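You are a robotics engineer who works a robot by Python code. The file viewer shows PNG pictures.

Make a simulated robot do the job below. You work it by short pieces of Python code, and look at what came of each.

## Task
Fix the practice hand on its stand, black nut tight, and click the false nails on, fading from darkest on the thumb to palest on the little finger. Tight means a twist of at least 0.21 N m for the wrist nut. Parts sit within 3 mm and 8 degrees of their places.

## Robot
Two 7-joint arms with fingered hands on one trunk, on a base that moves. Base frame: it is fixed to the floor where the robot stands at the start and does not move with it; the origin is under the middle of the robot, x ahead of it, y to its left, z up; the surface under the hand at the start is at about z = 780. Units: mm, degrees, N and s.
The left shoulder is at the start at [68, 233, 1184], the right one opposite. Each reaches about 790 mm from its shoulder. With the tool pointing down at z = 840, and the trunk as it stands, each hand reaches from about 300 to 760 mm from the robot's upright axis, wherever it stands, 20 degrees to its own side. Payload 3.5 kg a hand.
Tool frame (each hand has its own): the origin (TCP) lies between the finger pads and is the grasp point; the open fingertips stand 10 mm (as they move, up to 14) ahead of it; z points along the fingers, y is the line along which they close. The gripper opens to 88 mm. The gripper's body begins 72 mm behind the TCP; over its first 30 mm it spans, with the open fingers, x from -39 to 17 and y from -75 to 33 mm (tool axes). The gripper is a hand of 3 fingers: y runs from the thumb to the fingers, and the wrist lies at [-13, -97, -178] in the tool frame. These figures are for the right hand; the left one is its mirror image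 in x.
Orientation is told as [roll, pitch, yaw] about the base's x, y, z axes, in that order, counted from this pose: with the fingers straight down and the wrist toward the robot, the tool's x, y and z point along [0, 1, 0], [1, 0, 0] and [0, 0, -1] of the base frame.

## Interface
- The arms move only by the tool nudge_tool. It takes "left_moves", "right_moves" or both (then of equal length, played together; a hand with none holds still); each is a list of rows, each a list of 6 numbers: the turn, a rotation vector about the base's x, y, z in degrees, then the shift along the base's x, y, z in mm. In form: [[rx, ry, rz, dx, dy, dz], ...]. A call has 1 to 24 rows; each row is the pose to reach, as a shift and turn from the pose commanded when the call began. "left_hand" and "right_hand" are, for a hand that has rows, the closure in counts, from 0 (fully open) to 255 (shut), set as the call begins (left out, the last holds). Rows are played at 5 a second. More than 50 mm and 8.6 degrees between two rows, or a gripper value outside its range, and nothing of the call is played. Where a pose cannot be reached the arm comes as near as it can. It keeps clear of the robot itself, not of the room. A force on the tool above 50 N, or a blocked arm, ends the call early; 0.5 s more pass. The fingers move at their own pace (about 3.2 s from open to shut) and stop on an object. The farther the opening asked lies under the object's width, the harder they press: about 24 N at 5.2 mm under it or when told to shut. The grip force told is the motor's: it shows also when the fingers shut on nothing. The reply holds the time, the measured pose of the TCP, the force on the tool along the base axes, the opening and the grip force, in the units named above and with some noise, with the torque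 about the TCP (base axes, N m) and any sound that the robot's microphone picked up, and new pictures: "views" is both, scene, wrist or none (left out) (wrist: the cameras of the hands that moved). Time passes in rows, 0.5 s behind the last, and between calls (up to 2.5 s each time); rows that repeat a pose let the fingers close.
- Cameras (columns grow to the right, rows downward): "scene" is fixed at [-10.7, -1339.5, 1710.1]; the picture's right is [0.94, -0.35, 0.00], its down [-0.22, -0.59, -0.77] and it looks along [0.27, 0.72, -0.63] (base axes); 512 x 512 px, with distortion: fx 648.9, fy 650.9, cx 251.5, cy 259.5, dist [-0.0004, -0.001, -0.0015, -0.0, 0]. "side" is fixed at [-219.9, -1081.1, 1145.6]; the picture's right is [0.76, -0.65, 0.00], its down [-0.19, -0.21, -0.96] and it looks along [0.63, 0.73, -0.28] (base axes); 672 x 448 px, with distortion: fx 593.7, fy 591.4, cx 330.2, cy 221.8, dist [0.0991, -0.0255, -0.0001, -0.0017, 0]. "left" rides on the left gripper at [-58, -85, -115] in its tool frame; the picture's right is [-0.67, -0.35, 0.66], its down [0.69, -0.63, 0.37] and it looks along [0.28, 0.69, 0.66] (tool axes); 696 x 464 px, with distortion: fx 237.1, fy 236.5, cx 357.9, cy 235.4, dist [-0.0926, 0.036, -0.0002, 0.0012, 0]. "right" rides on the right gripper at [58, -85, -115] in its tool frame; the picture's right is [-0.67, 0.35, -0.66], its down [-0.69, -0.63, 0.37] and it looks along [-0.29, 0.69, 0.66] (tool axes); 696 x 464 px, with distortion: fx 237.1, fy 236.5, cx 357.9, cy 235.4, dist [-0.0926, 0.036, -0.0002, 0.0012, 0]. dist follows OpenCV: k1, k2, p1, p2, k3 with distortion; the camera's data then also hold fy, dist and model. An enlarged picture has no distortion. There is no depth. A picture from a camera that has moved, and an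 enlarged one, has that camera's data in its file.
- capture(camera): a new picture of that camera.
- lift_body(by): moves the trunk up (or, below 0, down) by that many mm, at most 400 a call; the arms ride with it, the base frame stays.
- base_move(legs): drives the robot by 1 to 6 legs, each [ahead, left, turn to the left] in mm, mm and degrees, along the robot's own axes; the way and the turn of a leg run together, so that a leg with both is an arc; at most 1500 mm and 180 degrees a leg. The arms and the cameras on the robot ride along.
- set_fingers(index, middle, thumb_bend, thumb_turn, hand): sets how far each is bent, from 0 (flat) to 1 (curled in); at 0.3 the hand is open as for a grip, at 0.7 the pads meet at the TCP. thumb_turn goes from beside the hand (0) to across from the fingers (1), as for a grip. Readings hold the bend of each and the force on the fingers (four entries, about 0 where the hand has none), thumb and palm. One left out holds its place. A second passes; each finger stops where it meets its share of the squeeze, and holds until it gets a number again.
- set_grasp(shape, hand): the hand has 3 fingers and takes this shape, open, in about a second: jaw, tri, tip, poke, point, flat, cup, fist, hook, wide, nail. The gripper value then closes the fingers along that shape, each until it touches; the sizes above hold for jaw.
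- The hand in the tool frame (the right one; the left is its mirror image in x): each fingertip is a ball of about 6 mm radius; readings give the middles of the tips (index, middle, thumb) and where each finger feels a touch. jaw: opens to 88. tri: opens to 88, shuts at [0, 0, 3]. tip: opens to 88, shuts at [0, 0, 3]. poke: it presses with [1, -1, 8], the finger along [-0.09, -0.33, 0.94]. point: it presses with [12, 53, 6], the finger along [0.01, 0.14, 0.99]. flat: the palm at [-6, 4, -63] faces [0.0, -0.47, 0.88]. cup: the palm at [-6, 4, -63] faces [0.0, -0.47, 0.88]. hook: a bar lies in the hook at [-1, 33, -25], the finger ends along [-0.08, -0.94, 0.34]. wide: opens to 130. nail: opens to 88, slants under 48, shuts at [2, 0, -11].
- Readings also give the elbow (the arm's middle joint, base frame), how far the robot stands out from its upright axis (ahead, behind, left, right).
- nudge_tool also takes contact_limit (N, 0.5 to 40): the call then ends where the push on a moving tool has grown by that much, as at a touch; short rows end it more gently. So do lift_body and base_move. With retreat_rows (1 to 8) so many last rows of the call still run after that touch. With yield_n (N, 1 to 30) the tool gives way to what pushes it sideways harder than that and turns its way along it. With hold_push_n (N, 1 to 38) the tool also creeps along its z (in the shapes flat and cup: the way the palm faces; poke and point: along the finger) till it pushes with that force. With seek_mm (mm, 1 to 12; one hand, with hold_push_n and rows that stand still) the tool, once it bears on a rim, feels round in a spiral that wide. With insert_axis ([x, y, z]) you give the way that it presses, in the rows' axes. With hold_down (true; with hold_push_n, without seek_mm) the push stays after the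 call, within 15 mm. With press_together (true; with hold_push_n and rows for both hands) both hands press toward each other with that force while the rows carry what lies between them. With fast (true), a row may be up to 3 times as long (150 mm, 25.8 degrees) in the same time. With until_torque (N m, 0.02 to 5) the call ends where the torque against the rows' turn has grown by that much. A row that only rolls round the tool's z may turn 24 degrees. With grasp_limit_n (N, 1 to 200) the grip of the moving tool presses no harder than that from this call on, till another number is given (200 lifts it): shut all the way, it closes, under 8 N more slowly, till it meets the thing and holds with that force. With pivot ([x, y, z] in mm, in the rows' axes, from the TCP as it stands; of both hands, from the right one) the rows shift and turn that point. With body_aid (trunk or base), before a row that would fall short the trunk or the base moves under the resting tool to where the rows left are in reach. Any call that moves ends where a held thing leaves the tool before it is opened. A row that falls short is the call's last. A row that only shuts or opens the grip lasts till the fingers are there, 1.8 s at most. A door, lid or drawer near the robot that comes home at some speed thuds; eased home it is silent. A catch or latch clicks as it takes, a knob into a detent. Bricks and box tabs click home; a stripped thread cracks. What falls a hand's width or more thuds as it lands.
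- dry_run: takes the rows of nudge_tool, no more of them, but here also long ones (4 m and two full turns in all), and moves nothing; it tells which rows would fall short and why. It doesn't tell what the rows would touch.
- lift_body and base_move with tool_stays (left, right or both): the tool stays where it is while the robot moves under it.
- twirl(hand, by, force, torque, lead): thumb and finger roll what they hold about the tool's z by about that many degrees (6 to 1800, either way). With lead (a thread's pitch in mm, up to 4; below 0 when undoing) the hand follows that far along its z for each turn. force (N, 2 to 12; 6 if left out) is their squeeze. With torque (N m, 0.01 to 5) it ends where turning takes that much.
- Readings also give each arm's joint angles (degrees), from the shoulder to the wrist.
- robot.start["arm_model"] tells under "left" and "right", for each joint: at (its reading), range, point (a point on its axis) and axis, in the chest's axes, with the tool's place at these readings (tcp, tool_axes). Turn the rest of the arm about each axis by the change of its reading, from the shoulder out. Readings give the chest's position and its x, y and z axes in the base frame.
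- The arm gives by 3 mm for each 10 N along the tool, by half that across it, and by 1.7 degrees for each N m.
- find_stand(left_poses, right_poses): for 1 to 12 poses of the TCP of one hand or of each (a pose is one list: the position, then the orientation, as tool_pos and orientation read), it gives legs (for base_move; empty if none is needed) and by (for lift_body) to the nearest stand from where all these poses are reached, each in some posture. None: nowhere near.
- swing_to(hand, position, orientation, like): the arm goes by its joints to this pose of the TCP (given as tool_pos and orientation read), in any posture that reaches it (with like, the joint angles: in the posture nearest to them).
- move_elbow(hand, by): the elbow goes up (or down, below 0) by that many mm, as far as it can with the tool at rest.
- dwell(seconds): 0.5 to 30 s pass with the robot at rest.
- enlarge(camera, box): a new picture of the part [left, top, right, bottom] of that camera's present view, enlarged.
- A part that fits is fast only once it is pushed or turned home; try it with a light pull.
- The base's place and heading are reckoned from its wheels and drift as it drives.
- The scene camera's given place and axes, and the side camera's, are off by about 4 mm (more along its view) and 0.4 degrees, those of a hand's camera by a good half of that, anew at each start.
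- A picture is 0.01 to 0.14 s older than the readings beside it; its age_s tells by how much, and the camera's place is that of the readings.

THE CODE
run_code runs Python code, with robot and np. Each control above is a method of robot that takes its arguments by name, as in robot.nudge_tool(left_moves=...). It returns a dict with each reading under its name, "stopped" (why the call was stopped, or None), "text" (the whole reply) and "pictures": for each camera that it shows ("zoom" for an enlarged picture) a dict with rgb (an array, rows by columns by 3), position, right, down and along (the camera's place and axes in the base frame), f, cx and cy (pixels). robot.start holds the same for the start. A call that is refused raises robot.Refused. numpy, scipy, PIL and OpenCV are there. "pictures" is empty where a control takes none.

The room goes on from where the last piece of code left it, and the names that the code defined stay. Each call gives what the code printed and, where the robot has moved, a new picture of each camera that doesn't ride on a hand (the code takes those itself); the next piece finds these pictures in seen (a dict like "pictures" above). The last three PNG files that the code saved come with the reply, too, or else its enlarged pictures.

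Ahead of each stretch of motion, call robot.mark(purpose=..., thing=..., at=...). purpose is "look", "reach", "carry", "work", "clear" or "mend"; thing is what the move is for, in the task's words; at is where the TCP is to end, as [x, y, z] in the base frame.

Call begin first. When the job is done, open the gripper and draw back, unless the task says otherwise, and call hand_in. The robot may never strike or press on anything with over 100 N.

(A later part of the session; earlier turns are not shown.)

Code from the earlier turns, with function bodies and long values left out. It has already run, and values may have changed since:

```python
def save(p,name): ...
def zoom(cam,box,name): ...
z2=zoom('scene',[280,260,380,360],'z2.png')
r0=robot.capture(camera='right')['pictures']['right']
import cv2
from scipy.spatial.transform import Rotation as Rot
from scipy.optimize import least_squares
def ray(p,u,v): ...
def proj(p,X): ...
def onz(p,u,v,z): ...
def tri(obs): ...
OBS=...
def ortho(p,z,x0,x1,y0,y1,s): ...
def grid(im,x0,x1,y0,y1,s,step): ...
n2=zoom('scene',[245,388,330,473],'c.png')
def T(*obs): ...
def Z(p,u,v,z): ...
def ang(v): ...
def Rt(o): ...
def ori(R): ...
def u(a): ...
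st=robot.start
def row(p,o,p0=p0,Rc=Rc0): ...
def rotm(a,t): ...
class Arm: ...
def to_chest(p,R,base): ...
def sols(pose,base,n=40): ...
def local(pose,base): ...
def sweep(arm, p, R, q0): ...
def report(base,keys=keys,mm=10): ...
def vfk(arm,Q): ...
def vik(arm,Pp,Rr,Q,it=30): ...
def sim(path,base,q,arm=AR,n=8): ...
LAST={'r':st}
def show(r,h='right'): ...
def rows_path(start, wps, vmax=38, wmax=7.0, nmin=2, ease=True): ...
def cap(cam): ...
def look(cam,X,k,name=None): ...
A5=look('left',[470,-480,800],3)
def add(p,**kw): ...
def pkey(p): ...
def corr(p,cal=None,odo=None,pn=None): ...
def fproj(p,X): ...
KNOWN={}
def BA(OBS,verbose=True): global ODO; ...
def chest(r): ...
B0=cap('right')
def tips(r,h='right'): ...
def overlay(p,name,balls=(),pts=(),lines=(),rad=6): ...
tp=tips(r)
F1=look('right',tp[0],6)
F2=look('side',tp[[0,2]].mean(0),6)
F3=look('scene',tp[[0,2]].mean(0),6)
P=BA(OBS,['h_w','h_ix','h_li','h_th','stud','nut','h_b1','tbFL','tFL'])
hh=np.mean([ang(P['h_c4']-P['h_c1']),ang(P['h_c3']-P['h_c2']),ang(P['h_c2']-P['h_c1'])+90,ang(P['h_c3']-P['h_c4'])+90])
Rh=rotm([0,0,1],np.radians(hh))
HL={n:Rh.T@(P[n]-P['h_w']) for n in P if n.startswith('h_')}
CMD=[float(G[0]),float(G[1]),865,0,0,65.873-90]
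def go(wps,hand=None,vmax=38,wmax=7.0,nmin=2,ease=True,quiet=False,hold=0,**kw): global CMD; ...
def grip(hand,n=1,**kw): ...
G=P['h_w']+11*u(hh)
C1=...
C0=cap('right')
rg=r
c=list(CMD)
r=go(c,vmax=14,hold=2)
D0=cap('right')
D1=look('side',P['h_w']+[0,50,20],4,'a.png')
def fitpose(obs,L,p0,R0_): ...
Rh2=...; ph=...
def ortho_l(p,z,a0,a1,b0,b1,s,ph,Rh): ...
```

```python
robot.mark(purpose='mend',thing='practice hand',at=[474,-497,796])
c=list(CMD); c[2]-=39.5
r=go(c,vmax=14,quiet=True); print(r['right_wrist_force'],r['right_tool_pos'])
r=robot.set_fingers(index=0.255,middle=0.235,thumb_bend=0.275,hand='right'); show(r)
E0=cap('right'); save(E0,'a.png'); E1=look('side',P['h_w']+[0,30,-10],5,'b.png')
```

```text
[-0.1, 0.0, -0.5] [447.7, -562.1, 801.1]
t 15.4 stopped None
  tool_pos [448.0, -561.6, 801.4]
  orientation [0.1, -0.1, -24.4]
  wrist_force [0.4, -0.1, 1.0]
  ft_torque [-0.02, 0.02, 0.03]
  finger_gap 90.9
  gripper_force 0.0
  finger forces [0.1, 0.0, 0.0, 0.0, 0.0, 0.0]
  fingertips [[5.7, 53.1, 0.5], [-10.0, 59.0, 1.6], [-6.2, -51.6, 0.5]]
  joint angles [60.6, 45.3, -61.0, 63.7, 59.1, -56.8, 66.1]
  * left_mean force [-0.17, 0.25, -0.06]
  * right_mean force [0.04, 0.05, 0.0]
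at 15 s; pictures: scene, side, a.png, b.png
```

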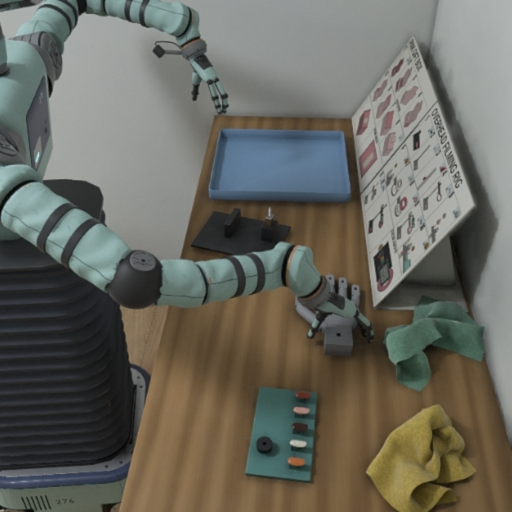

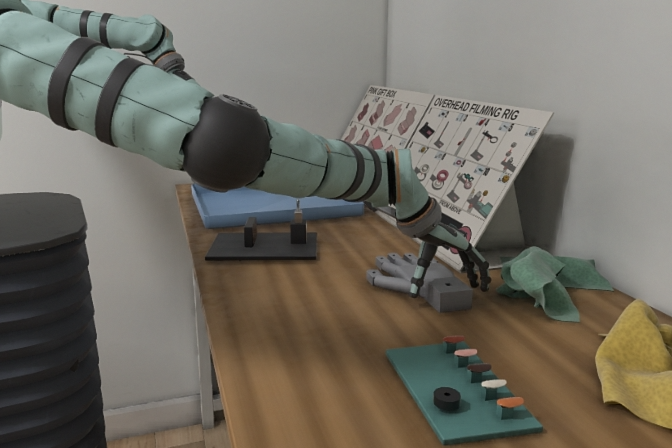

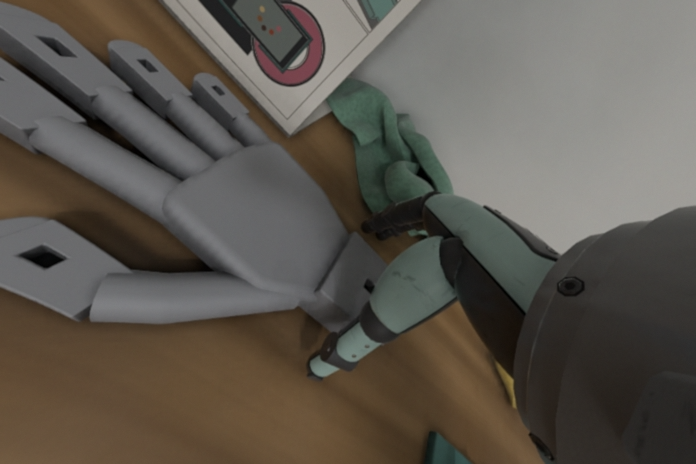

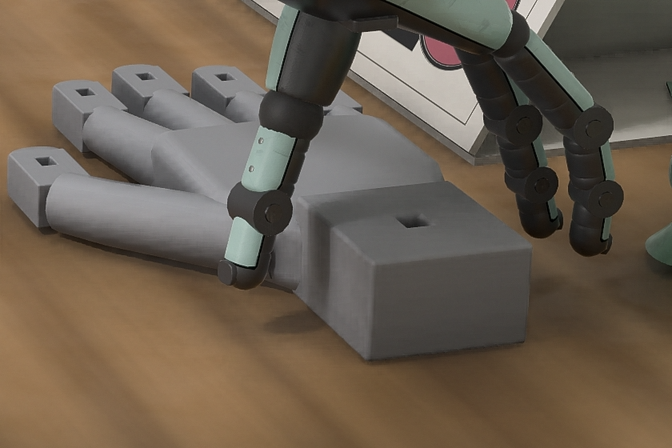

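```python
print(r['right_bend'],rg['right_bend'],r['right_shape']); print(r['text'])
ph,Rh2=fitpose([(E0,'h_th',42,257),(E0,'h_mi',54,46.5),(E0,'h_ri',147.5,66),(E0,'h_li',218,90.5),(E1,'h_w',412,221),(E1,'h_th',45.5,160.5),(E1,'h_ix',84,92),(E1,'h_mi',144,76.5),(E1,'h_ri',224,76.5)],HL,P['h_w'],Rh)
```

```text
[0.28, 0.23, 0.24, 1.0] [0.5, 0.5, 0.53, 1.0] fingers
t: 15.4
left_tool_pos: [400.6, 112.8, 989.8]
left_orientation: [0.0, -0.1, -64.9]
left_wrist_force: [0.0, 0.0, 0.9]
left_mean force: [-0.17, 0.25, -0.06]
left_ft_torque: [0.01, -0.02, 0.0]
left_finger_gap: 87.6
left_gripper_force: 0.0
left_shape: jaw
left_bend: [0.3, 0.3, 0.3, 0.97]
left_finger forces: [0.0, 0.0, 0.0, 0.0, 0.0, 0.0]
left_fingertips: [[-4.3, 48.8, 2.9], [8.8, 50.3, 3.2], [-0.2, -49.8, 1.2]]
left_joint angles: [19.4, 98.2, -16.7, 113.4, 128.4, -56.8, -15.0]
left_elbow: [140.0, 377.8, 1204.9]
right_tool_pos: [448.0, -561.6, 801.4]
right_orientation: [0.1, -0.1, -24.4]
right_wrist_force: [0.4, -0.1, 1.0]
right_mean force: [0.04, 0.05, 0.0]
right_ft_torque: [-0.02, 0.02, 0.03]
right_finger_gap: 90.9
right_gripper_force: 0.0
right_shape: fingers
right_bend: [0.28, 0.23, 0.24, 1.0]
right_finger forces: [0.1, 0.0, 0.0, 0.0, 0.0, 0.0]
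right_fingertips: [[5.7, 53.1, 0.5], [-10.0, 59.0, 1.6], [-6.2, -51.6, 0.5]]
right_joint angles: [60.6, 45.3, -61.0, 63.7, 59.1, -56.8, 66.1]
right_elbow: [74.4, -570.2, 1060.3]
trunk travel left (down, up): [-244.0, 211.0]
robot x, y, heading: [-100.8, -108.6, -15.8]
stands out: [725.0, 262.0, 604.0, 456.0]
chest position: [-96.7, -111.9, 1167.9]
chest axes: [[0.9545, -0.2725, -0.1212], [0.2744, 0.9616, -0.0006], [0.1167, -0.0327, 0.9926]]
pos [ 442.89 -569.39  811.48] rpy [ 0.41 -0.07 65.06] res 3.2
at 15 s; pictures: none, as the robot has not moved
```

```python
r=robot.set_fingers(thumb_turn=0.966,hand='right'); print(r['right_fingertips'])
hh=65.1; Rh2=rotm([0,0,1],np.radians(hh))
G=ph+Rh2@np.array([82,0.5,0]); gy=hh-103
c=list(CMD)
r=go([[c[0]+1,c[1]+2,822,0,0,c[5]],[(c[0]+G[0])/2,(c[1]+G[1])/2,828,0,0,(c[5]+gy)/2],[G[0],G[1],818,0,0,gy]],vmax=22)
tp=tips(r); print(G,(tp-ph)@Rh2)
E2=look('right',tp[2]-[0,0,15],3); overlay(E2,'a.png',[tp[2],tp[2]-[0,0,24]])
```

```text
[[6.5, 54.4, -0.2], [-10.0, 59.0, 1.6], [4.2, -52.4, 1.4]]
t 18.0 stopped None
  tool_pos [476.7, -494.8, 818.2]
  orientation [0.0, -0.1, -37.9]
  wrist_force [0.8, 0.8, -0.1]
  ft_torque [0.01, 0.01, 0.02]
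  finger_gap 92.6
  gripper_force 0.0
  finger forces [0.1, 0.0, 0.1, 0.0, 0.0, 0.1]
  fingertips [[6.5, 54.4, -0.2], [-10.0, 59.0, 1.6], [4.2, -52.4, 1.4]]
  joint angles [66.4, 35.4, -62.4, 61.4, 56.0, -74.5, 91.6]
  * right joints allow a turn about the tool's z of [40.0, -80.0]
[ 476.96 -494.8   811.48] [[ 75.99 -53.73   7.02]
 [ 58.87 -54.51   5.22]
 [ 97.77  50.84   5.23]]
at 18 s; pictures: scene, side, a.png
```

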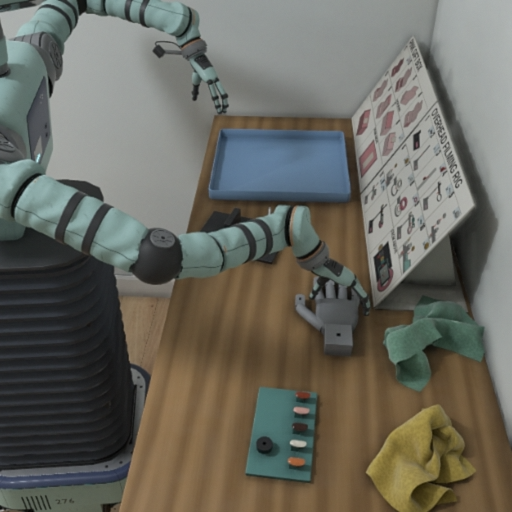

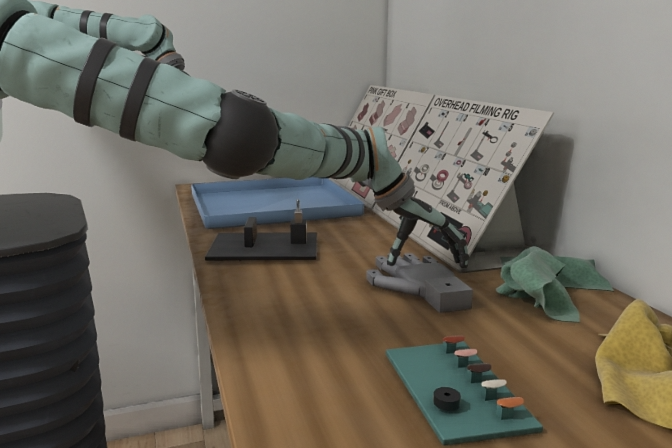

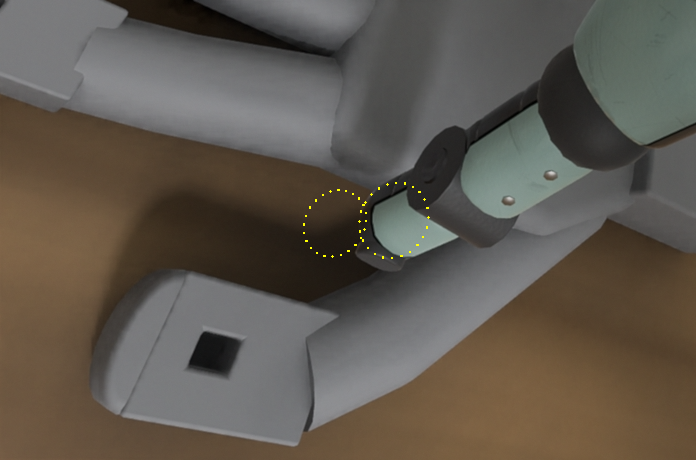

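```python
G=ph+Rh2@np.array([79.5,1.0,0])
r=go([G[0],G[1],795,0,0,gy],vmax=10,contact_limit=6,quiet=True)
print(r['right_tool_pos'],r['right_wrist_force'],r['right_finger forces'])
if not r['stopped']:
    r=grip(255); C0=cap('right'); save(C0,'a.png')
    if r['right_gripper_force']>15:
        c=list(CMD); c[2]+=35
        r=go(c,vmax=14,hold=1)
        D0=cap('right'); save(D0,'b.png')
    D1=look('side',ph+[0,50,20],4,'c.png')
```

```text
[475.2, -496.9, 795.4] [-0.4, 0.0, -0.4] [0.0, 0.1, 0.1, 0.0, 0.0, 0.0]
t 20.1 stopped None
  tool_pos [475.5, -497.1, 795.7]
  orientation [0.0, 0.0, -37.9]
  wrist_force [-1.3, -0.5, -0.4]
  ft_torque [-0.02, -0.1, 0.02]
  finger_gap 77.7
  gripper_force 21.3
  finger forces [3.9, 1.0, 0.1, 0.0, 5.4, 0.1]
  fingertips [[5.5, 47.0, 1.5], [-9.4, 49.9, 2.8], [0.3, -50.0, 1.0]]
  joint angles [65.1, 33.6, -63.1, 58.2, 53.5, -71.0, 90.7]
  * left_mean force [0.13, 0.14, 0.25]
  * right_mean force [0.47, -0.22, -0.29]
  * right_touch [[4.6, 41.6, -9.6], [-10.0, 44.7, 4.0], [1.5, -43.9, -11.0]]
  * right joints allow a turn about the tool's z of [40.0, -70.0]
t 21.3 stopped None
  tool_pos [476.2, -496.2, 829.8]
  orientation [0.0, 0.1, -38.0]
  wrist_force [0.7, -1.3, -2.6]
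  ft_torque [0.01, 0.01, -0.01]
  finger_gap 79.8
  gripper_force 24.2
  finger forces [21.4, 9.3, 0.0, 0.1, 29.8, 0.1]
  fingertips [[5.0, 48.5, 1.8], [-9.6, 50.9, 3.2], [3.1, -46.3, 1.2]]
  joint angles [66.5, 36.3, -61.0, 63.4, 56.9, -76.7, 91.6]
  * right_touch [[5.0, 45.6, -5.3], [-10.1, 47.3, 2.9], [3.3, -40.7, -8.5]]
  * right joints allow a turn about the tool's z of [40.0, -80.0]
at 21 s; pictures: scene, side, a.png, b.png, c.png
```

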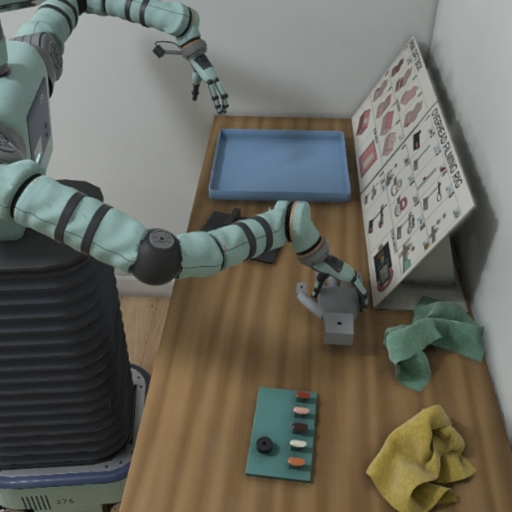

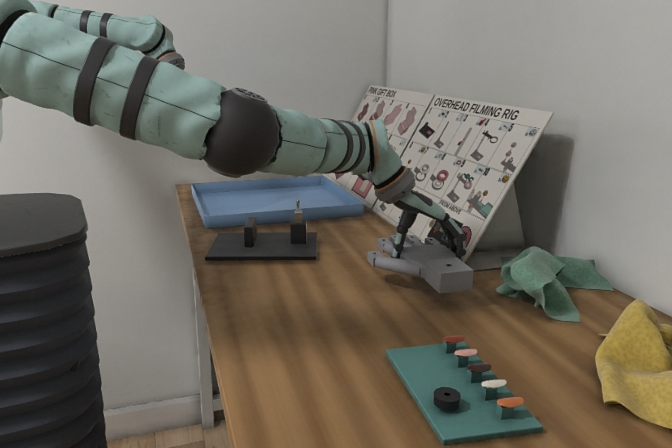

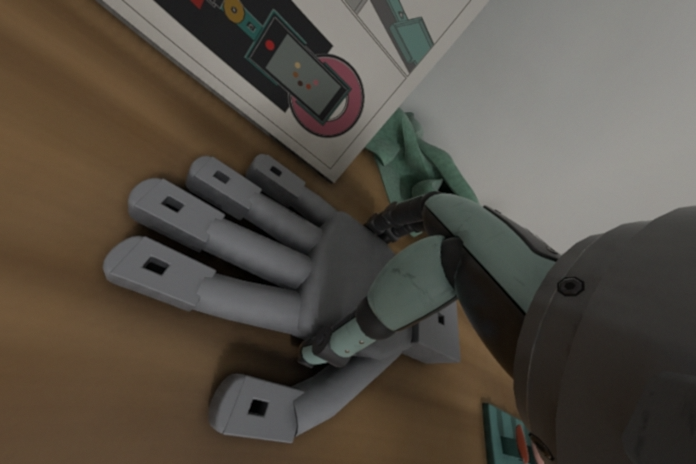

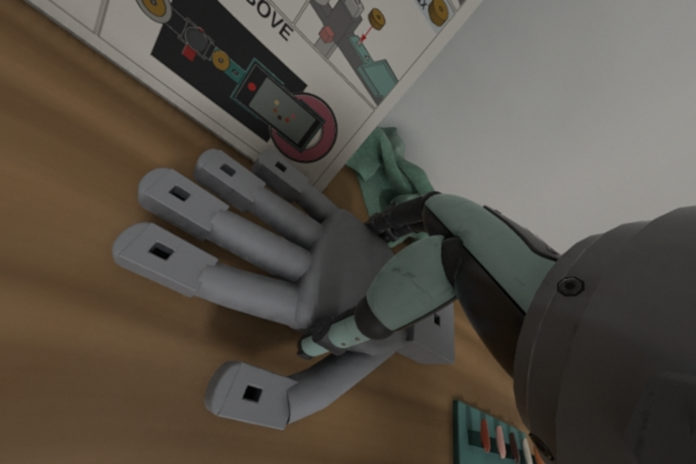

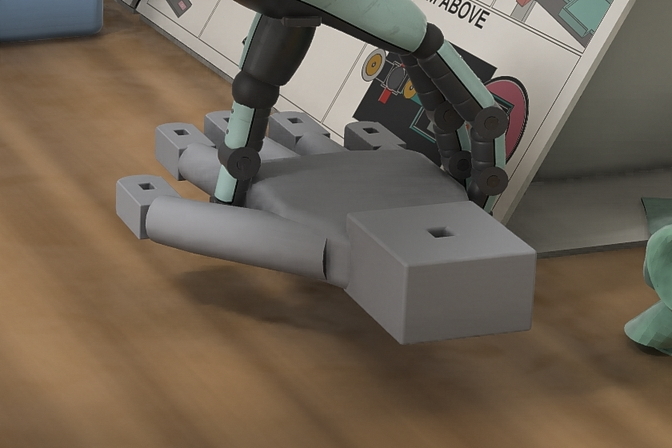

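```python
ph,Rh2=fitpose([(D0,'h_th',253,394),(D0,'h_ix',161,251),(D0,'h_mi',180,193.5),(D0,'h_ri',228.5,169.5),(D0,'h_li',281,166.5),(D0,'h_w',437.5,319.5),(D1,'h_w',440.5,232),(D1,'h_th',147,186.5),(D1,'h_ix',181,132.5),(D1,'h_ri',296,120.5),(D1,'h_li',371,130.5),(D1,'h_b1',404,345),(D1,'h_b2',531,329)],HL,ph+[0,0,35],Rh2)
def tool(r): return np.array(r['right_tool_pos']),Rt(r['right_orientation'])
pt,Rr_=tool(r); rel_p=Rr_.T@(ph-pt); rel_R=Rr_.T@Rh2; print(rel_p)
ten=(P['tFL']+P['tFR']+P['tBL']+P['tBR'])/4; print(ten,P['stud'])
sh=np.mean([ang(P['pD']-P['pA']),ang(P['pC']-P['pB']),ang(P['pB']-P['pA'])+90,ang(P['pC']-P['pD'])+90]); print(sh)
def tool_for(p,R,rel_p,rel_R):
    Rtool=R@rel_R.T; return list(np.array(p)-Rtool@rel_p)+list(ori(Rtool))
Rs=rotm([0,0,1],np.radians(sh))
tg=tool_for([P['stud'][0],P['stud'][1],912],Rs,rel_p,rel_R); print(np.round(tg,1))
c=np.array(CMD); tg=np.array(tg)
w1=c+(tg-c)*0.25; w1[2]=885; w1[0]-=8
w2=c+(tg-c)*0.7; w2[2]=908
print(robot.dry_run(right_moves=rows_path(CMD,[w1,w2,tg],30,6)[0])['text'])
robot.mark(purpose='carry',thing='practice hand',at=[float(tg[0]),float(tg[1]),843])
r=go([w1,w2,tg],vmax=30,wmax=6)
D0=cap('right'); save(D0,'a.png')
D1=look('left',[400,-170,885],3.5,'b.png'); D2=look('side',P['stud']+[0,0,5],6,'c.png'); D3=look('scene',P['stud']+[0,0,15],6)
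```

```text
pos [ 442.62 -569.09  842.1 ] rpy [-0.65 -1.08 63.98] res 2.2
[-78.12  18.4  -12.33]
[ 442.72 -207.68  847.96] [ 442.47 -208.04  871.89]
140.17860788883104
[ 379.8 -158.3  898.2   -1.2    0.5   38.2]
every row is in reach
right fingertips at the last pose, as now bent (base frame): [[414.0, -125.0, 896.0], [426.0, -135.0, 895.0], [342.0, -185.0, 897.0]]
t 24.7 stopped None
  tool_pos [378.6, -159.5, 899.3]
  orientation [-1.2, 0.6, 38.5]
  wrist_force [-0.4, 0.9, -2.4]
  ft_torque [0.0, -0.01, 0.04]
  finger_gap 79.8
  gripper_force 24.4
  finger forces [21.5, 9.1, 0.1, 0.0, 29.6, 0.0]
  fingertips [[5.0, 48.5, 1.8], [-9.6, 50.9, 3.2], [2.4, -45.7, 2.1]]
  joint angles [73.6, 25.4, -66.8, 93.4, 72.5, -71.1, 48.3]
  * right_touch [[5.7, 44.6, -6.1], [-9.9, 47.2, 2.7], [3.3, -41.2, -8.6]]
  * right joints allow a turn about the tool's z of [90.0, -100.0]
at 25 s; pictures: scene, side, a.png, b.png, c.png
```

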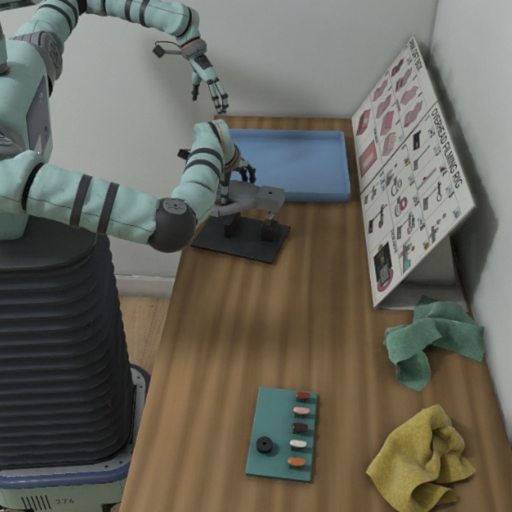

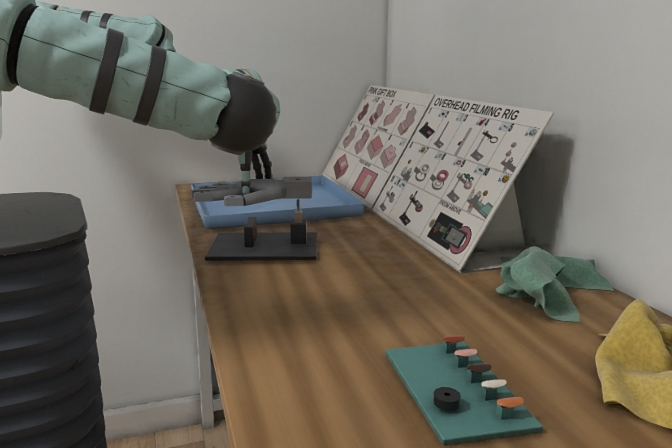

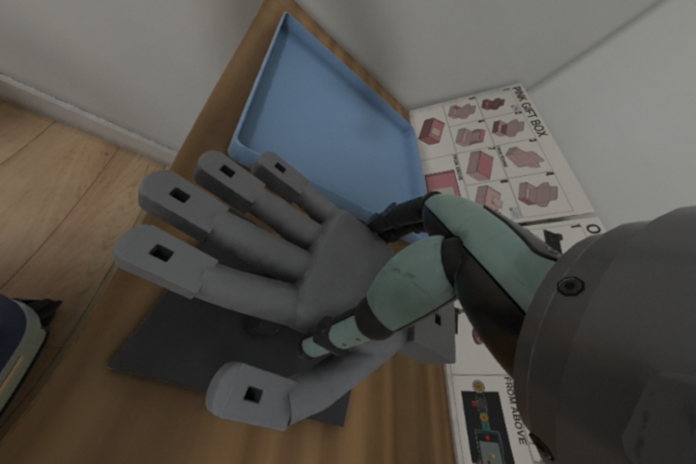

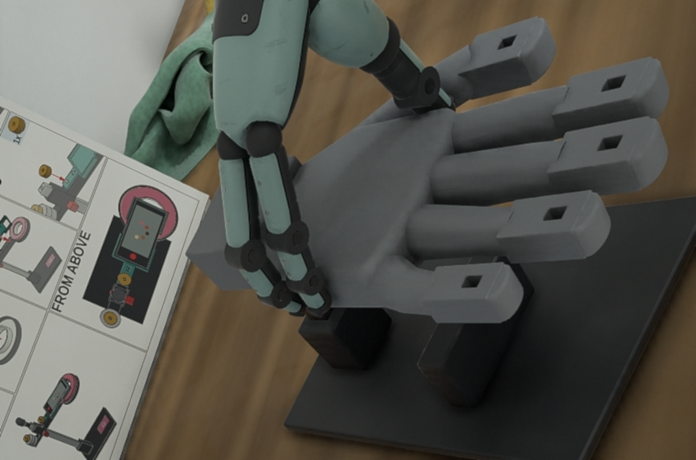

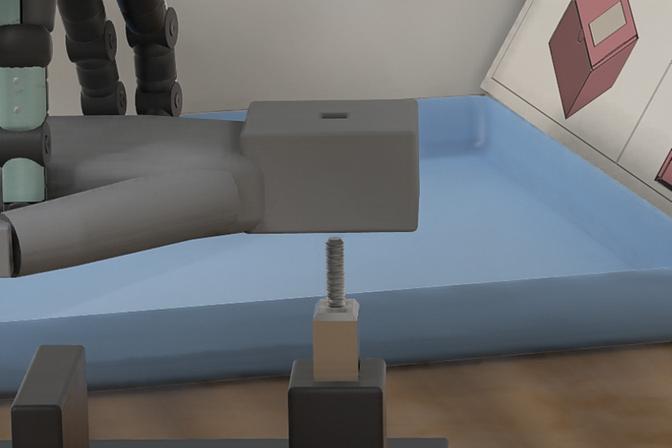

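```python
pt,Rr_=tool(r); ph=pt+Rr_@rel_p; Rh2=Rr_@rel_R
save(D3,'a.png'); print(proj(corr(D3),[ph,P['stud']]),proj(corr(D2),[ph,P['stud']]),proj(corr(D1),[P['pB']]))
ob=[(D0,'h_th',254,395),(D0,'h_ix',161.5,253),(D0,'h_mi',180,195),(D0,'h_ri',228,171),(D0,'h_li',280.5,167.5),(D0,'h_w',438,319.5),(D1,'h_th',508.5,42),(D1,'h_ix',614,83),(D1,'h_mi',610.5,143),(D1,'h_ri',554.5,213.5),(D1,'h_li',472,282),(D2,'h_w',333.5,115.5)]
ph,Rh2=fitpose(ob,HL,ph,Rh2)
```

```text
[[256.79 197.99]
 [257.17 288.43]] [[332.   112.54]
 [334.67 239.83]] [[282.09 426.65]]
pos [ 442.93 -208.29  912.65] rpy [  1.14  -0.15 140.38] res 4.4
at 25 s; pictures: a.png
```

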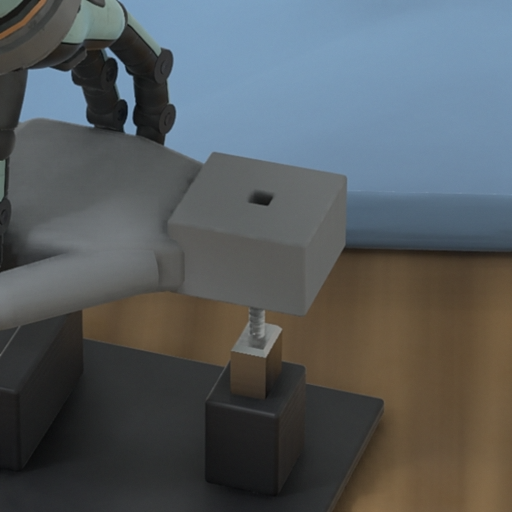

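```python
print(T((D3,261.5,198),(D2,333.5,115.5)))
ph,Rh2=fitpose(ob+[(D3,'h_w',261.5,198),(D3,'h_c1',307,247),(D3,'h_c2',347,176),(D3,'h_c3',213,152),(D3,'h_c4',169,222),(D3,'h_b1',306,314)],HL,ph,Rh2)
rel_p=Rr_.T@(ph-pt); rel_R=Rr_.T@Rh2
S=np.array([442.6,-207.9,859.7])
tg=np.array(tool_for(S,Rs,rel_p,rel_R)); print(tg, 'err now',np.array(r['right_tool_pos']+r['right_orientation'])-CMD)
w=tg.copy(); w[2]+=24
r=go(w,vmax=10,contact_limit=3)
pt,Rr_=tool(r); print('hole',pt+Rr_@rel_p,Rot.from_matrix(Rr_@rel_R).as_euler('xyz',degrees=True))
D2=look('side',P['stud']+[0,0,5],6,'a.png'); D3=look('scene',P['stud']+[0,0,15],6,'b.png')
print(proj(corr(D2),pt+Rr_@rel_p),proj(corr(D3),pt+Rr_@rel_p))
```

```text
(array([ 444.13, -206.62,  911.27]), array([0.25, 0.25]))
pos [ 443.39 -208.04  912.44] rpy [  0.99  -0.22 140.58] res 5.1
[ 378.34 -158.77  846.19   -1.21   -0.41   38.1 ] err now [-1.19 -1.18  1.08 -0.01  0.09  0.3 ]
t 26.3 stopped None
  tool_pos [379.0, -158.8, 871.1]
  orientation [-1.0, -0.2, 38.4]
  wrist_force [-0.5, -0.2, -2.3]
  ft_torque [-0.02, -0.03, -0.01]
  finger_gap 79.8
  gripper_force 23.7
  finger forces [21.6, 9.2, 0.0, 0.1, 29.6, 0.0]
  fingertips [[5.0, 48.5, 1.8], [-9.6, 50.9, 3.2], [2.4, -45.7, 2.1]]
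  joint angles [70.3, 24.6, -67.7, 92.3, 67.9, -67.7, 47.0]
  * right_touch [[5.3, 44.7, -5.2], [-9.7, 47.5, 3.1], [2.6, -41.1, -8.6]]
  * right joints allow a turn about the tool's z of [100.0, -100.0]
hole [ 443.58 -207.6   884.25] [  0.17  -0.25 140.48]
[[336.02 200.87]] [[259.83 259.92]]
at 26 s; pictures: scene, side, a.png, b.png
```

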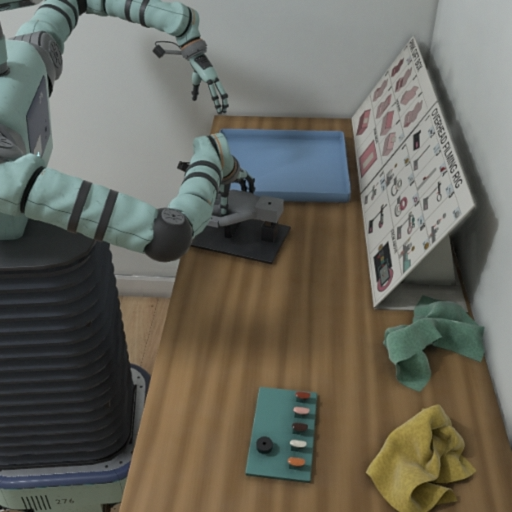

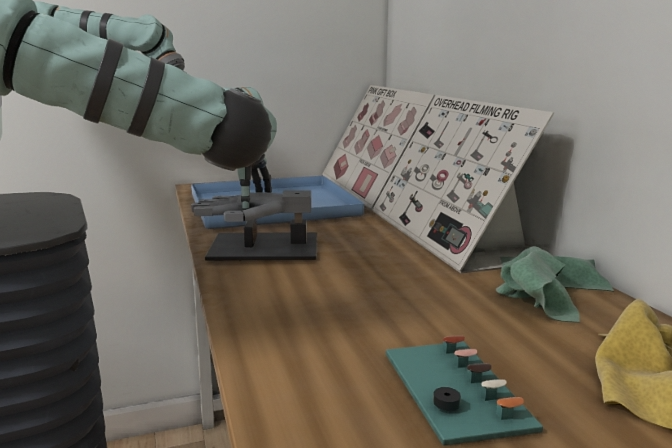

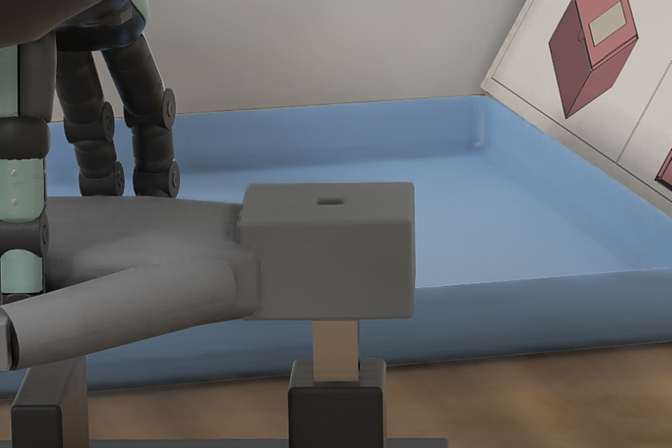

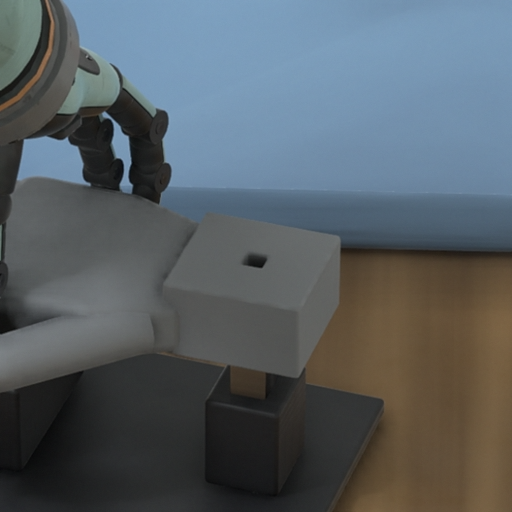

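```python
X,e=T((D3,255.5,260.5),(D2,330.5,201)); print(X,e)
d=np.array([0.7,-0.5,0])
c=np.array(CMD); c[:3]+=d; w=c.copy(); w[2]-=3; c[2]-=26.5
r=go([w,c],vmax=3.5,contact_limit=5)
pt,Rr_=tool(r); print('hole',pt+Rr_@rel_p,Rot.from_matrix(Rr_@rel_R).as_euler('xyz',degrees=True))
D2=look('side',P['stud']+[0,0,-15],6,'a.png'); D3=look('scene',P['stud']+[0,0,-5],6,'b.png'); D0=cap('right'); save(D0,'c.png')
```

```text
[ 441.83 -207.28  884.34] [0.17 0.17]
t 28.8 stopped stopped in row 9 (right hand): the force on the tool changed by as much as was asked; the commanded pose now lies on the row's line, as far along as the tool got
  tool_pos [379.3, -160.6, 847.7]
  orientation [-1.0, -0.1, 38.5]
  wrist_force [1.2, 0.0, -1.0]
  ft_torque [0.03, 0.02, 0.02]
  finger_gap 79.3
  gripper_force 23.7
  finger forces [22.2, 9.2, 0.0, 0.0, 29.3, 0.0]
  fingertips [[5.0, 48.5, 1.8], [-9.6, 50.9, 3.2], [2.4, -45.7, 2.1]]
  joint angles [68.1, 23.5, -68.6, 89.9, 65.1, -64.9, 45.0]
  * right_touch [[5.2, 44.3, -5.6], [-10.1, 47.4, 3.6], [2.9, -41.2, -8.3]]
  * right joints allow a turn about the tool's z of [100.0, -90.0]
  * stopped in row 9 (right hand) the force on the tool changed by as much as was asked; the commanded pose now lies on the row's line, as far along as the tool got
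hole [ 443.99 -209.27  860.82] [  0.26  -0.27 140.58]
at 29 s; pictures: scene, side, a.png, b.png, c.png
```

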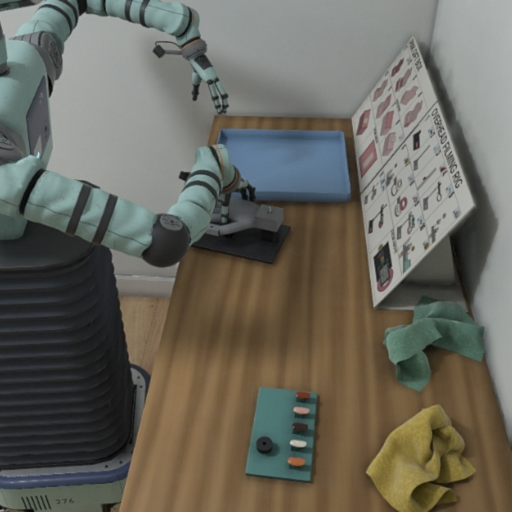

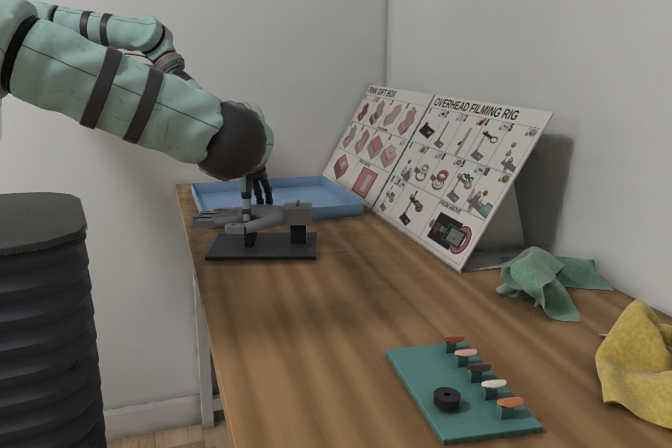

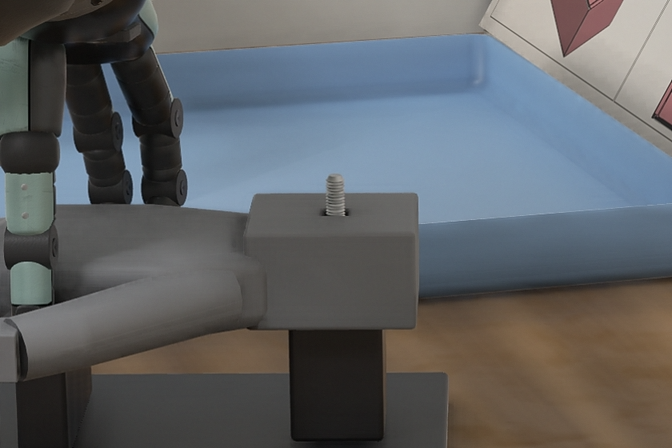

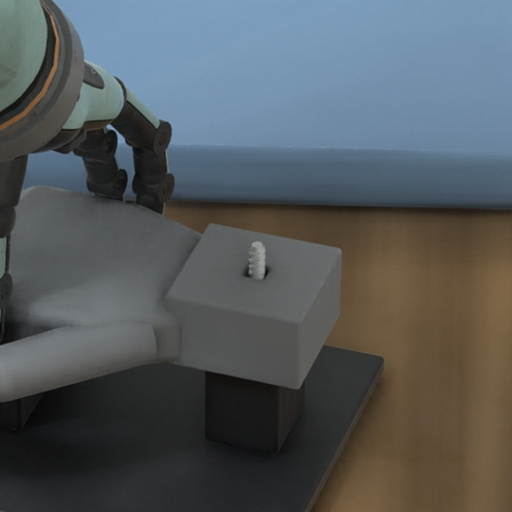

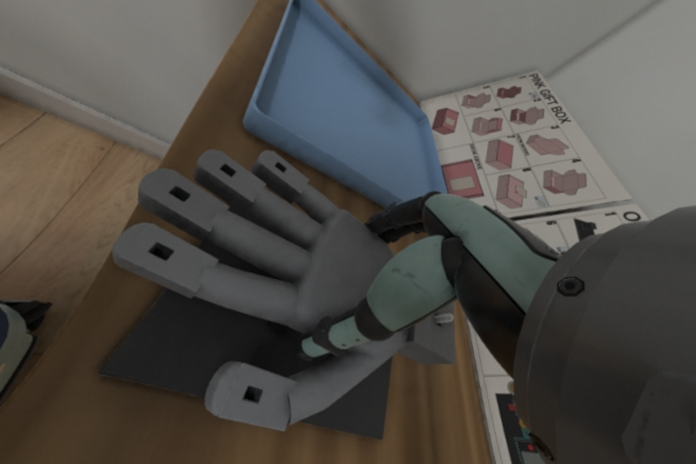

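```python
V=np.array([Z(n2,a,b,801.8) for a,b in [(97,294),(125,291),(150,298),(165,316),(167,338),(157,359),(137,372),(110,375),(85,368),(69,350),(67,328),(78,307)]]); Vc=V.mean(0)
print(Vc,P['nut'],np.linalg.norm(V-Vc,axis=1).mean(),np.degrees(np.angle(np.exp(12j*np.arctan2(*(V-Vc)[:,1::-1].T)).mean()))/12)
CMD[2]=847.0
robot.mark(purpose='clear',thing='practice hand',at=[379,-160,885])
r=robot.set_fingers(index=0.26,middle=0.24,thumb_bend=0.275,thumb_turn=0.97,hand='right'); print(r['right_fingertips'],r['right_finger forces'])
H1=look('right',[310,-110,845],2.5); H2=look('right',[308,-195,845],4)
if max(r['right_finger forces'])<1:
    c=np.array(CMD); c[2]=890; c[3:5]=0
    r=go(c,vmax=20,quiet=True)
    r=robot.set_grasp(shape='tip',hand='right'); show(r)
    H3=look('left',[340,-140,845],4.5,'a.png'); H4=look('right',[315,-135,845],1.8,'b.png'); H5=look('side',[400,-190,845],5,'c.png')
```

```text
[ 224.74 -741.91  801.8 ] [ 224.58 -741.95  801.76] 13.875253037336542 1.7103924417271505
[[6.4, 55.0, -0.7], [-9.2, 58.8, 2.2], [5.1, -52.4, -0.1]] [0.6, 0.0, 0.0, 0.1, 0.0, 0.0]
t 31.9 stopped None
  tool_pos [378.0, -159.0, 890.5]
  orientation [0.0, -0.3, 38.0]
  wrist_force [-0.4, -0.1, 0.1]
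  ft_torque [0.0, -0.03, 0.01]
  finger_gap 83.9
  gripper_force 0.1
  finger forces [0.0, 0.1, 0.0, 0.1, 0.1, 0.1]
  fingertips [[-0.3, 50.2, 1.2], [-7.6, -3.4, -37.1], [0.7, -50.6, 1.5]]
  joint angles [71.8, 25.6, -66.4, 93.6, 70.9, -69.5, 48.0]
at 32 s; pictures: scene, side, a.png, b.png, c.png
```

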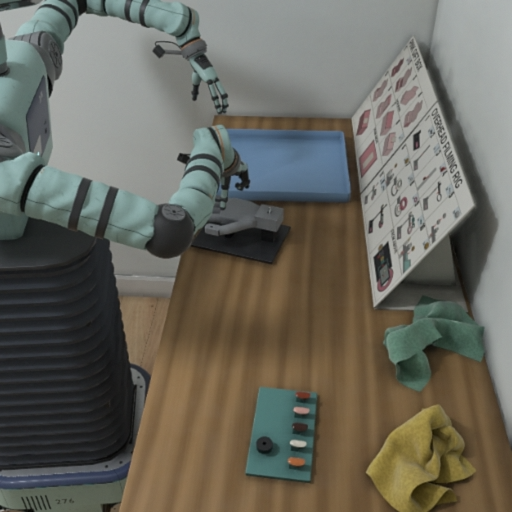

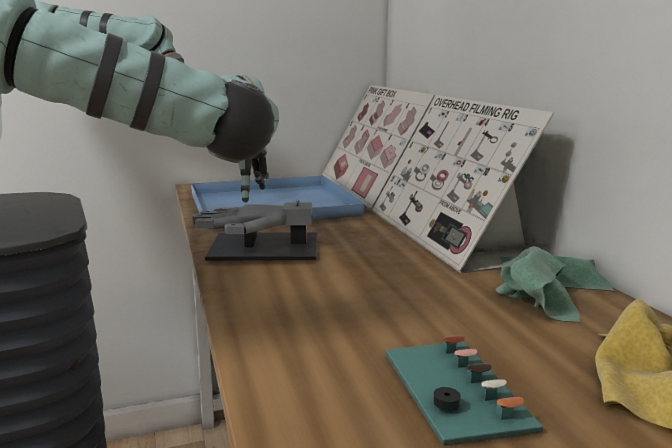

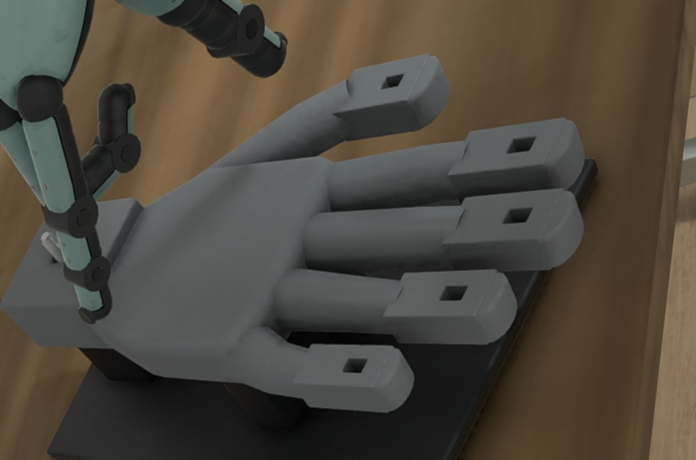

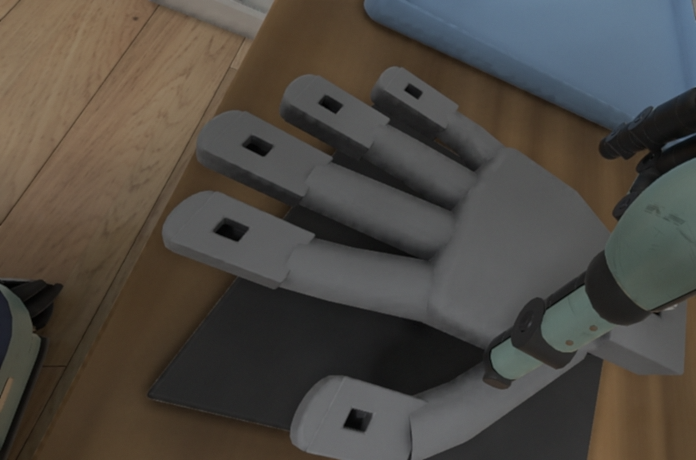

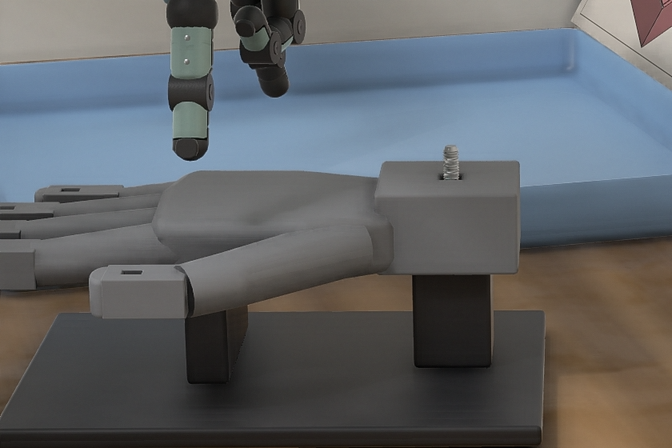

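```python
N=P['nut']
wps=[[310,-430,900,0,0,-32],[240,-700,865,0,0,-95],[N[0],N[1],826,0,0,-103.3]]
print(robot.dry_run(right_moves=rows_path(CMD,wps,42,7.5)[0])['text'])
robot.mark(purpose='reach',thing='black nut',at=[float(N[0]),float(N[1]),800])
r=go(wps,hand=115,vmax=42,wmax=7.5)
tp=tips(r)
J1=look('right',N+[0,0,10],3); overlay(J1,'a.png',tp[[0,2]],[N])
J2=look('right',[290,-730,802],1.6,'b.png')
J3=look('side',N+[0,0,15],6); overlay(J3,'c.png',tp[[0,2]],[N])
print(proj(corr(J1),N))
```

```text
every row is in reach
right fingertips at the last pose, as now bent (base frame): [[213.0, -791.0, 824.0], [218.0, -738.0, 863.0], [236.0, -693.0, 825.0]]
t 37.2 stopped None
  tool_pos [223.6, -743.4, 828.0]
  orientation [0.2, -0.1, -103.4]
  wrist_force [-0.7, 0.2, 0.5]
  ft_torque [0.0, -0.01, 0.0]
  finger_gap 47.0
  gripper_force 0.0
  finger forces [0.1, 0.1, 0.0, 0.0, 0.0, 0.1]
  fingertips [[0.0, 29.8, 3.6], [-7.7, -3.2, -40.3], [-0.1, -30.9, 2.4]]
  joint angles [47.2, 71.0, -56.2, 82.7, 77.9, -103.6, 148.0]
  * right joints allow a turn about the tool's z of [20.0, -80.0]
[[331.35 230.24]]
at 37 s; pictures: scene, side, a.png, b.png, c.png
```

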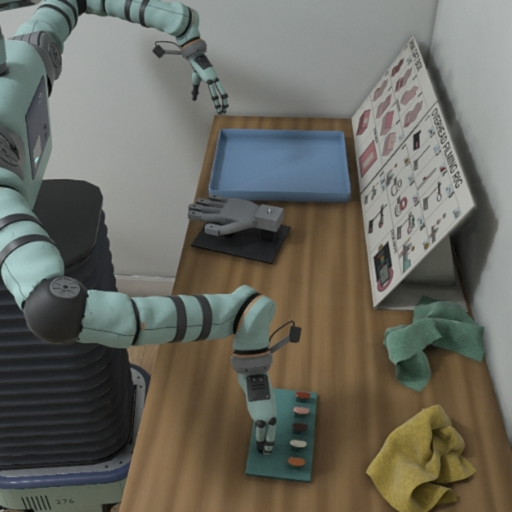

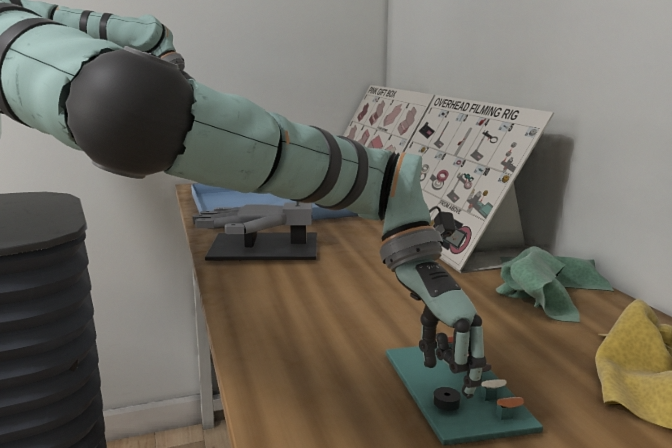

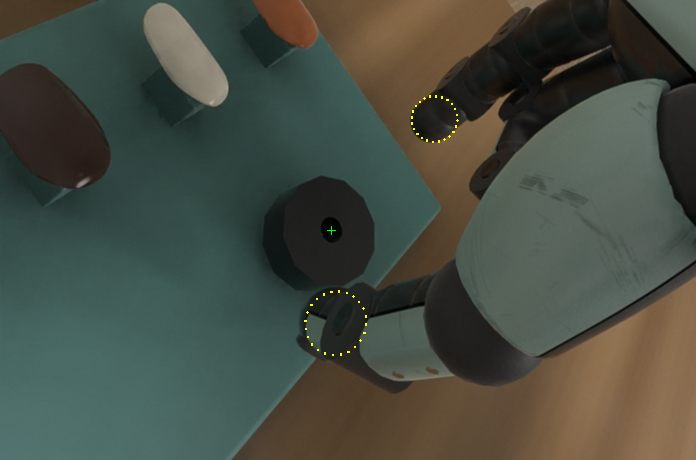

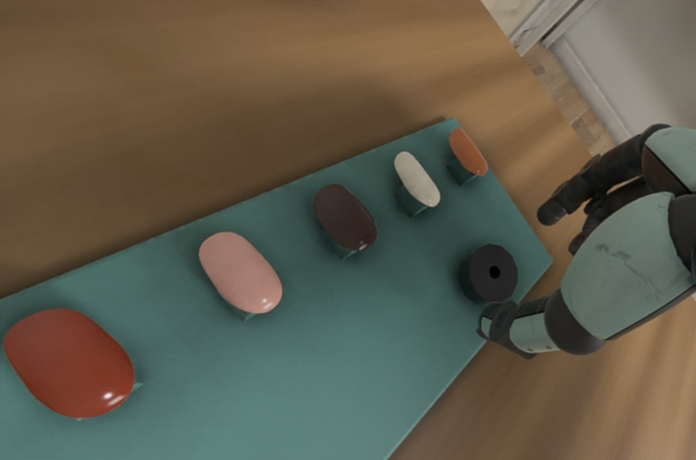

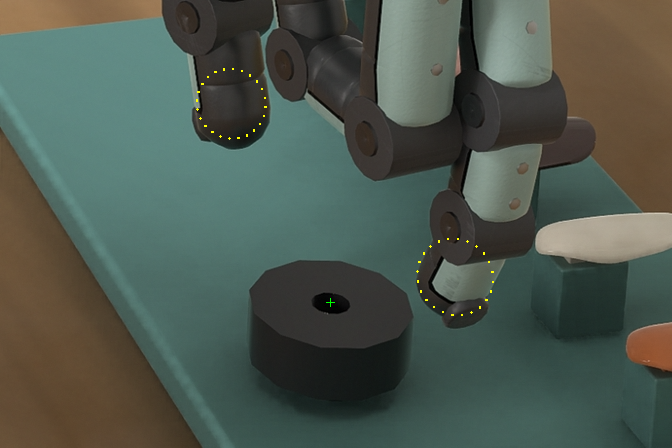

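```python
mh=np.mean([ang(P['mA']-P['mB']),ang(P['mC']-P['mB'])+90,ang(P['dFL']-P['oFL'])]); print(mh,P['oFL'],P['wFL'],P['dFL'])
NN=['orange','white','dark','pink','red']
NC={n:P['oFL']+6.5*u(mh)+11*u(mh-90)+34*i*u(mh)+[0,0,17] for i,n in enumerate(NN)}
NZ={n:look('right',NC[n],6 if n!='red' else 4.5) for n in NN}
p=cap('right'); pt,Rr_=tool(r); print('cam in tool',Rr_.T@(p['position']-pt), p['age_s'])
for rr,pp_ in ((rg,None),(st,r0)):
    if pp_: a,b=tool(rr); print(b.T@(pp_['position']-a))
r=go([N[0],N[1],800.5,0,0,-103.3],hand=145,vmax=12,quiet=True); print(r['right_tool_pos'])
r=grip(255,grasp_limit_n=10)
tp=tips(r)
J4=look('side',N+[0,0,0],6); overlay(J4,'a.png',tp[[0,2]],[N])
J5=look('right',N,4); overlay(J5,'b.png',tp[[0,2]],[N])
NZ2={n:look('right',NC[n],5) for n in NN[:4]}
save(NZ2['white'],'c.png')
p=cap('right'); pt,Rr_=tool(r); print('cam in tool',Rr_.T@(p['position']-pt), p['age_s'])
```

```text
62.09510324212568 [ 247.99 -791.79  787.63] [ 264.09 -761.74  787.98] [ 279.93 -731.63  787.69]
cam in tool [  59.1   -84.4  -116.04] 0.097
[  58.05  -84.7  -116.1 ]
[225.0, -742.7, 800.2]
t 39.9 stopped None
  tool_pos [224.9, -742.9, 800.4]
  orientation [0.2, -0.1, -103.4]
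  wrist_force [0.0, 0.4, -0.6]
  ft_torque [-0.01, -0.03, -0.01]
  finger_gap 22.2
  gripper_force 9.7
  finger forces [8.7, 0.0, 0.0, 0.0, 8.6, 0.0]
  fingertips [[-0.4, 16.6, 4.0], [-7.2, -2.4, -44.2], [-0.4, -18.3, 2.4]]
  joint angles [46.0, 67.9, -57.0, 79.3, 74.4, -100.4, 147.1]
  * left_mean force [-0.09, -0.09, 0.01]
  * right_mean force [-0.12, 0.03, 0.08]
  * right_touch [[0.9, 11.9, 3.7], None, [0.7, -15.0, 2.1]]
  * right joints allow a turn about the tool's z of [30.0, -80.0]
cam in tool [  59.71  -84.85 -116.84] 0.102
at 40 s; pictures: scene, side, a.png, b.png, c.png
```

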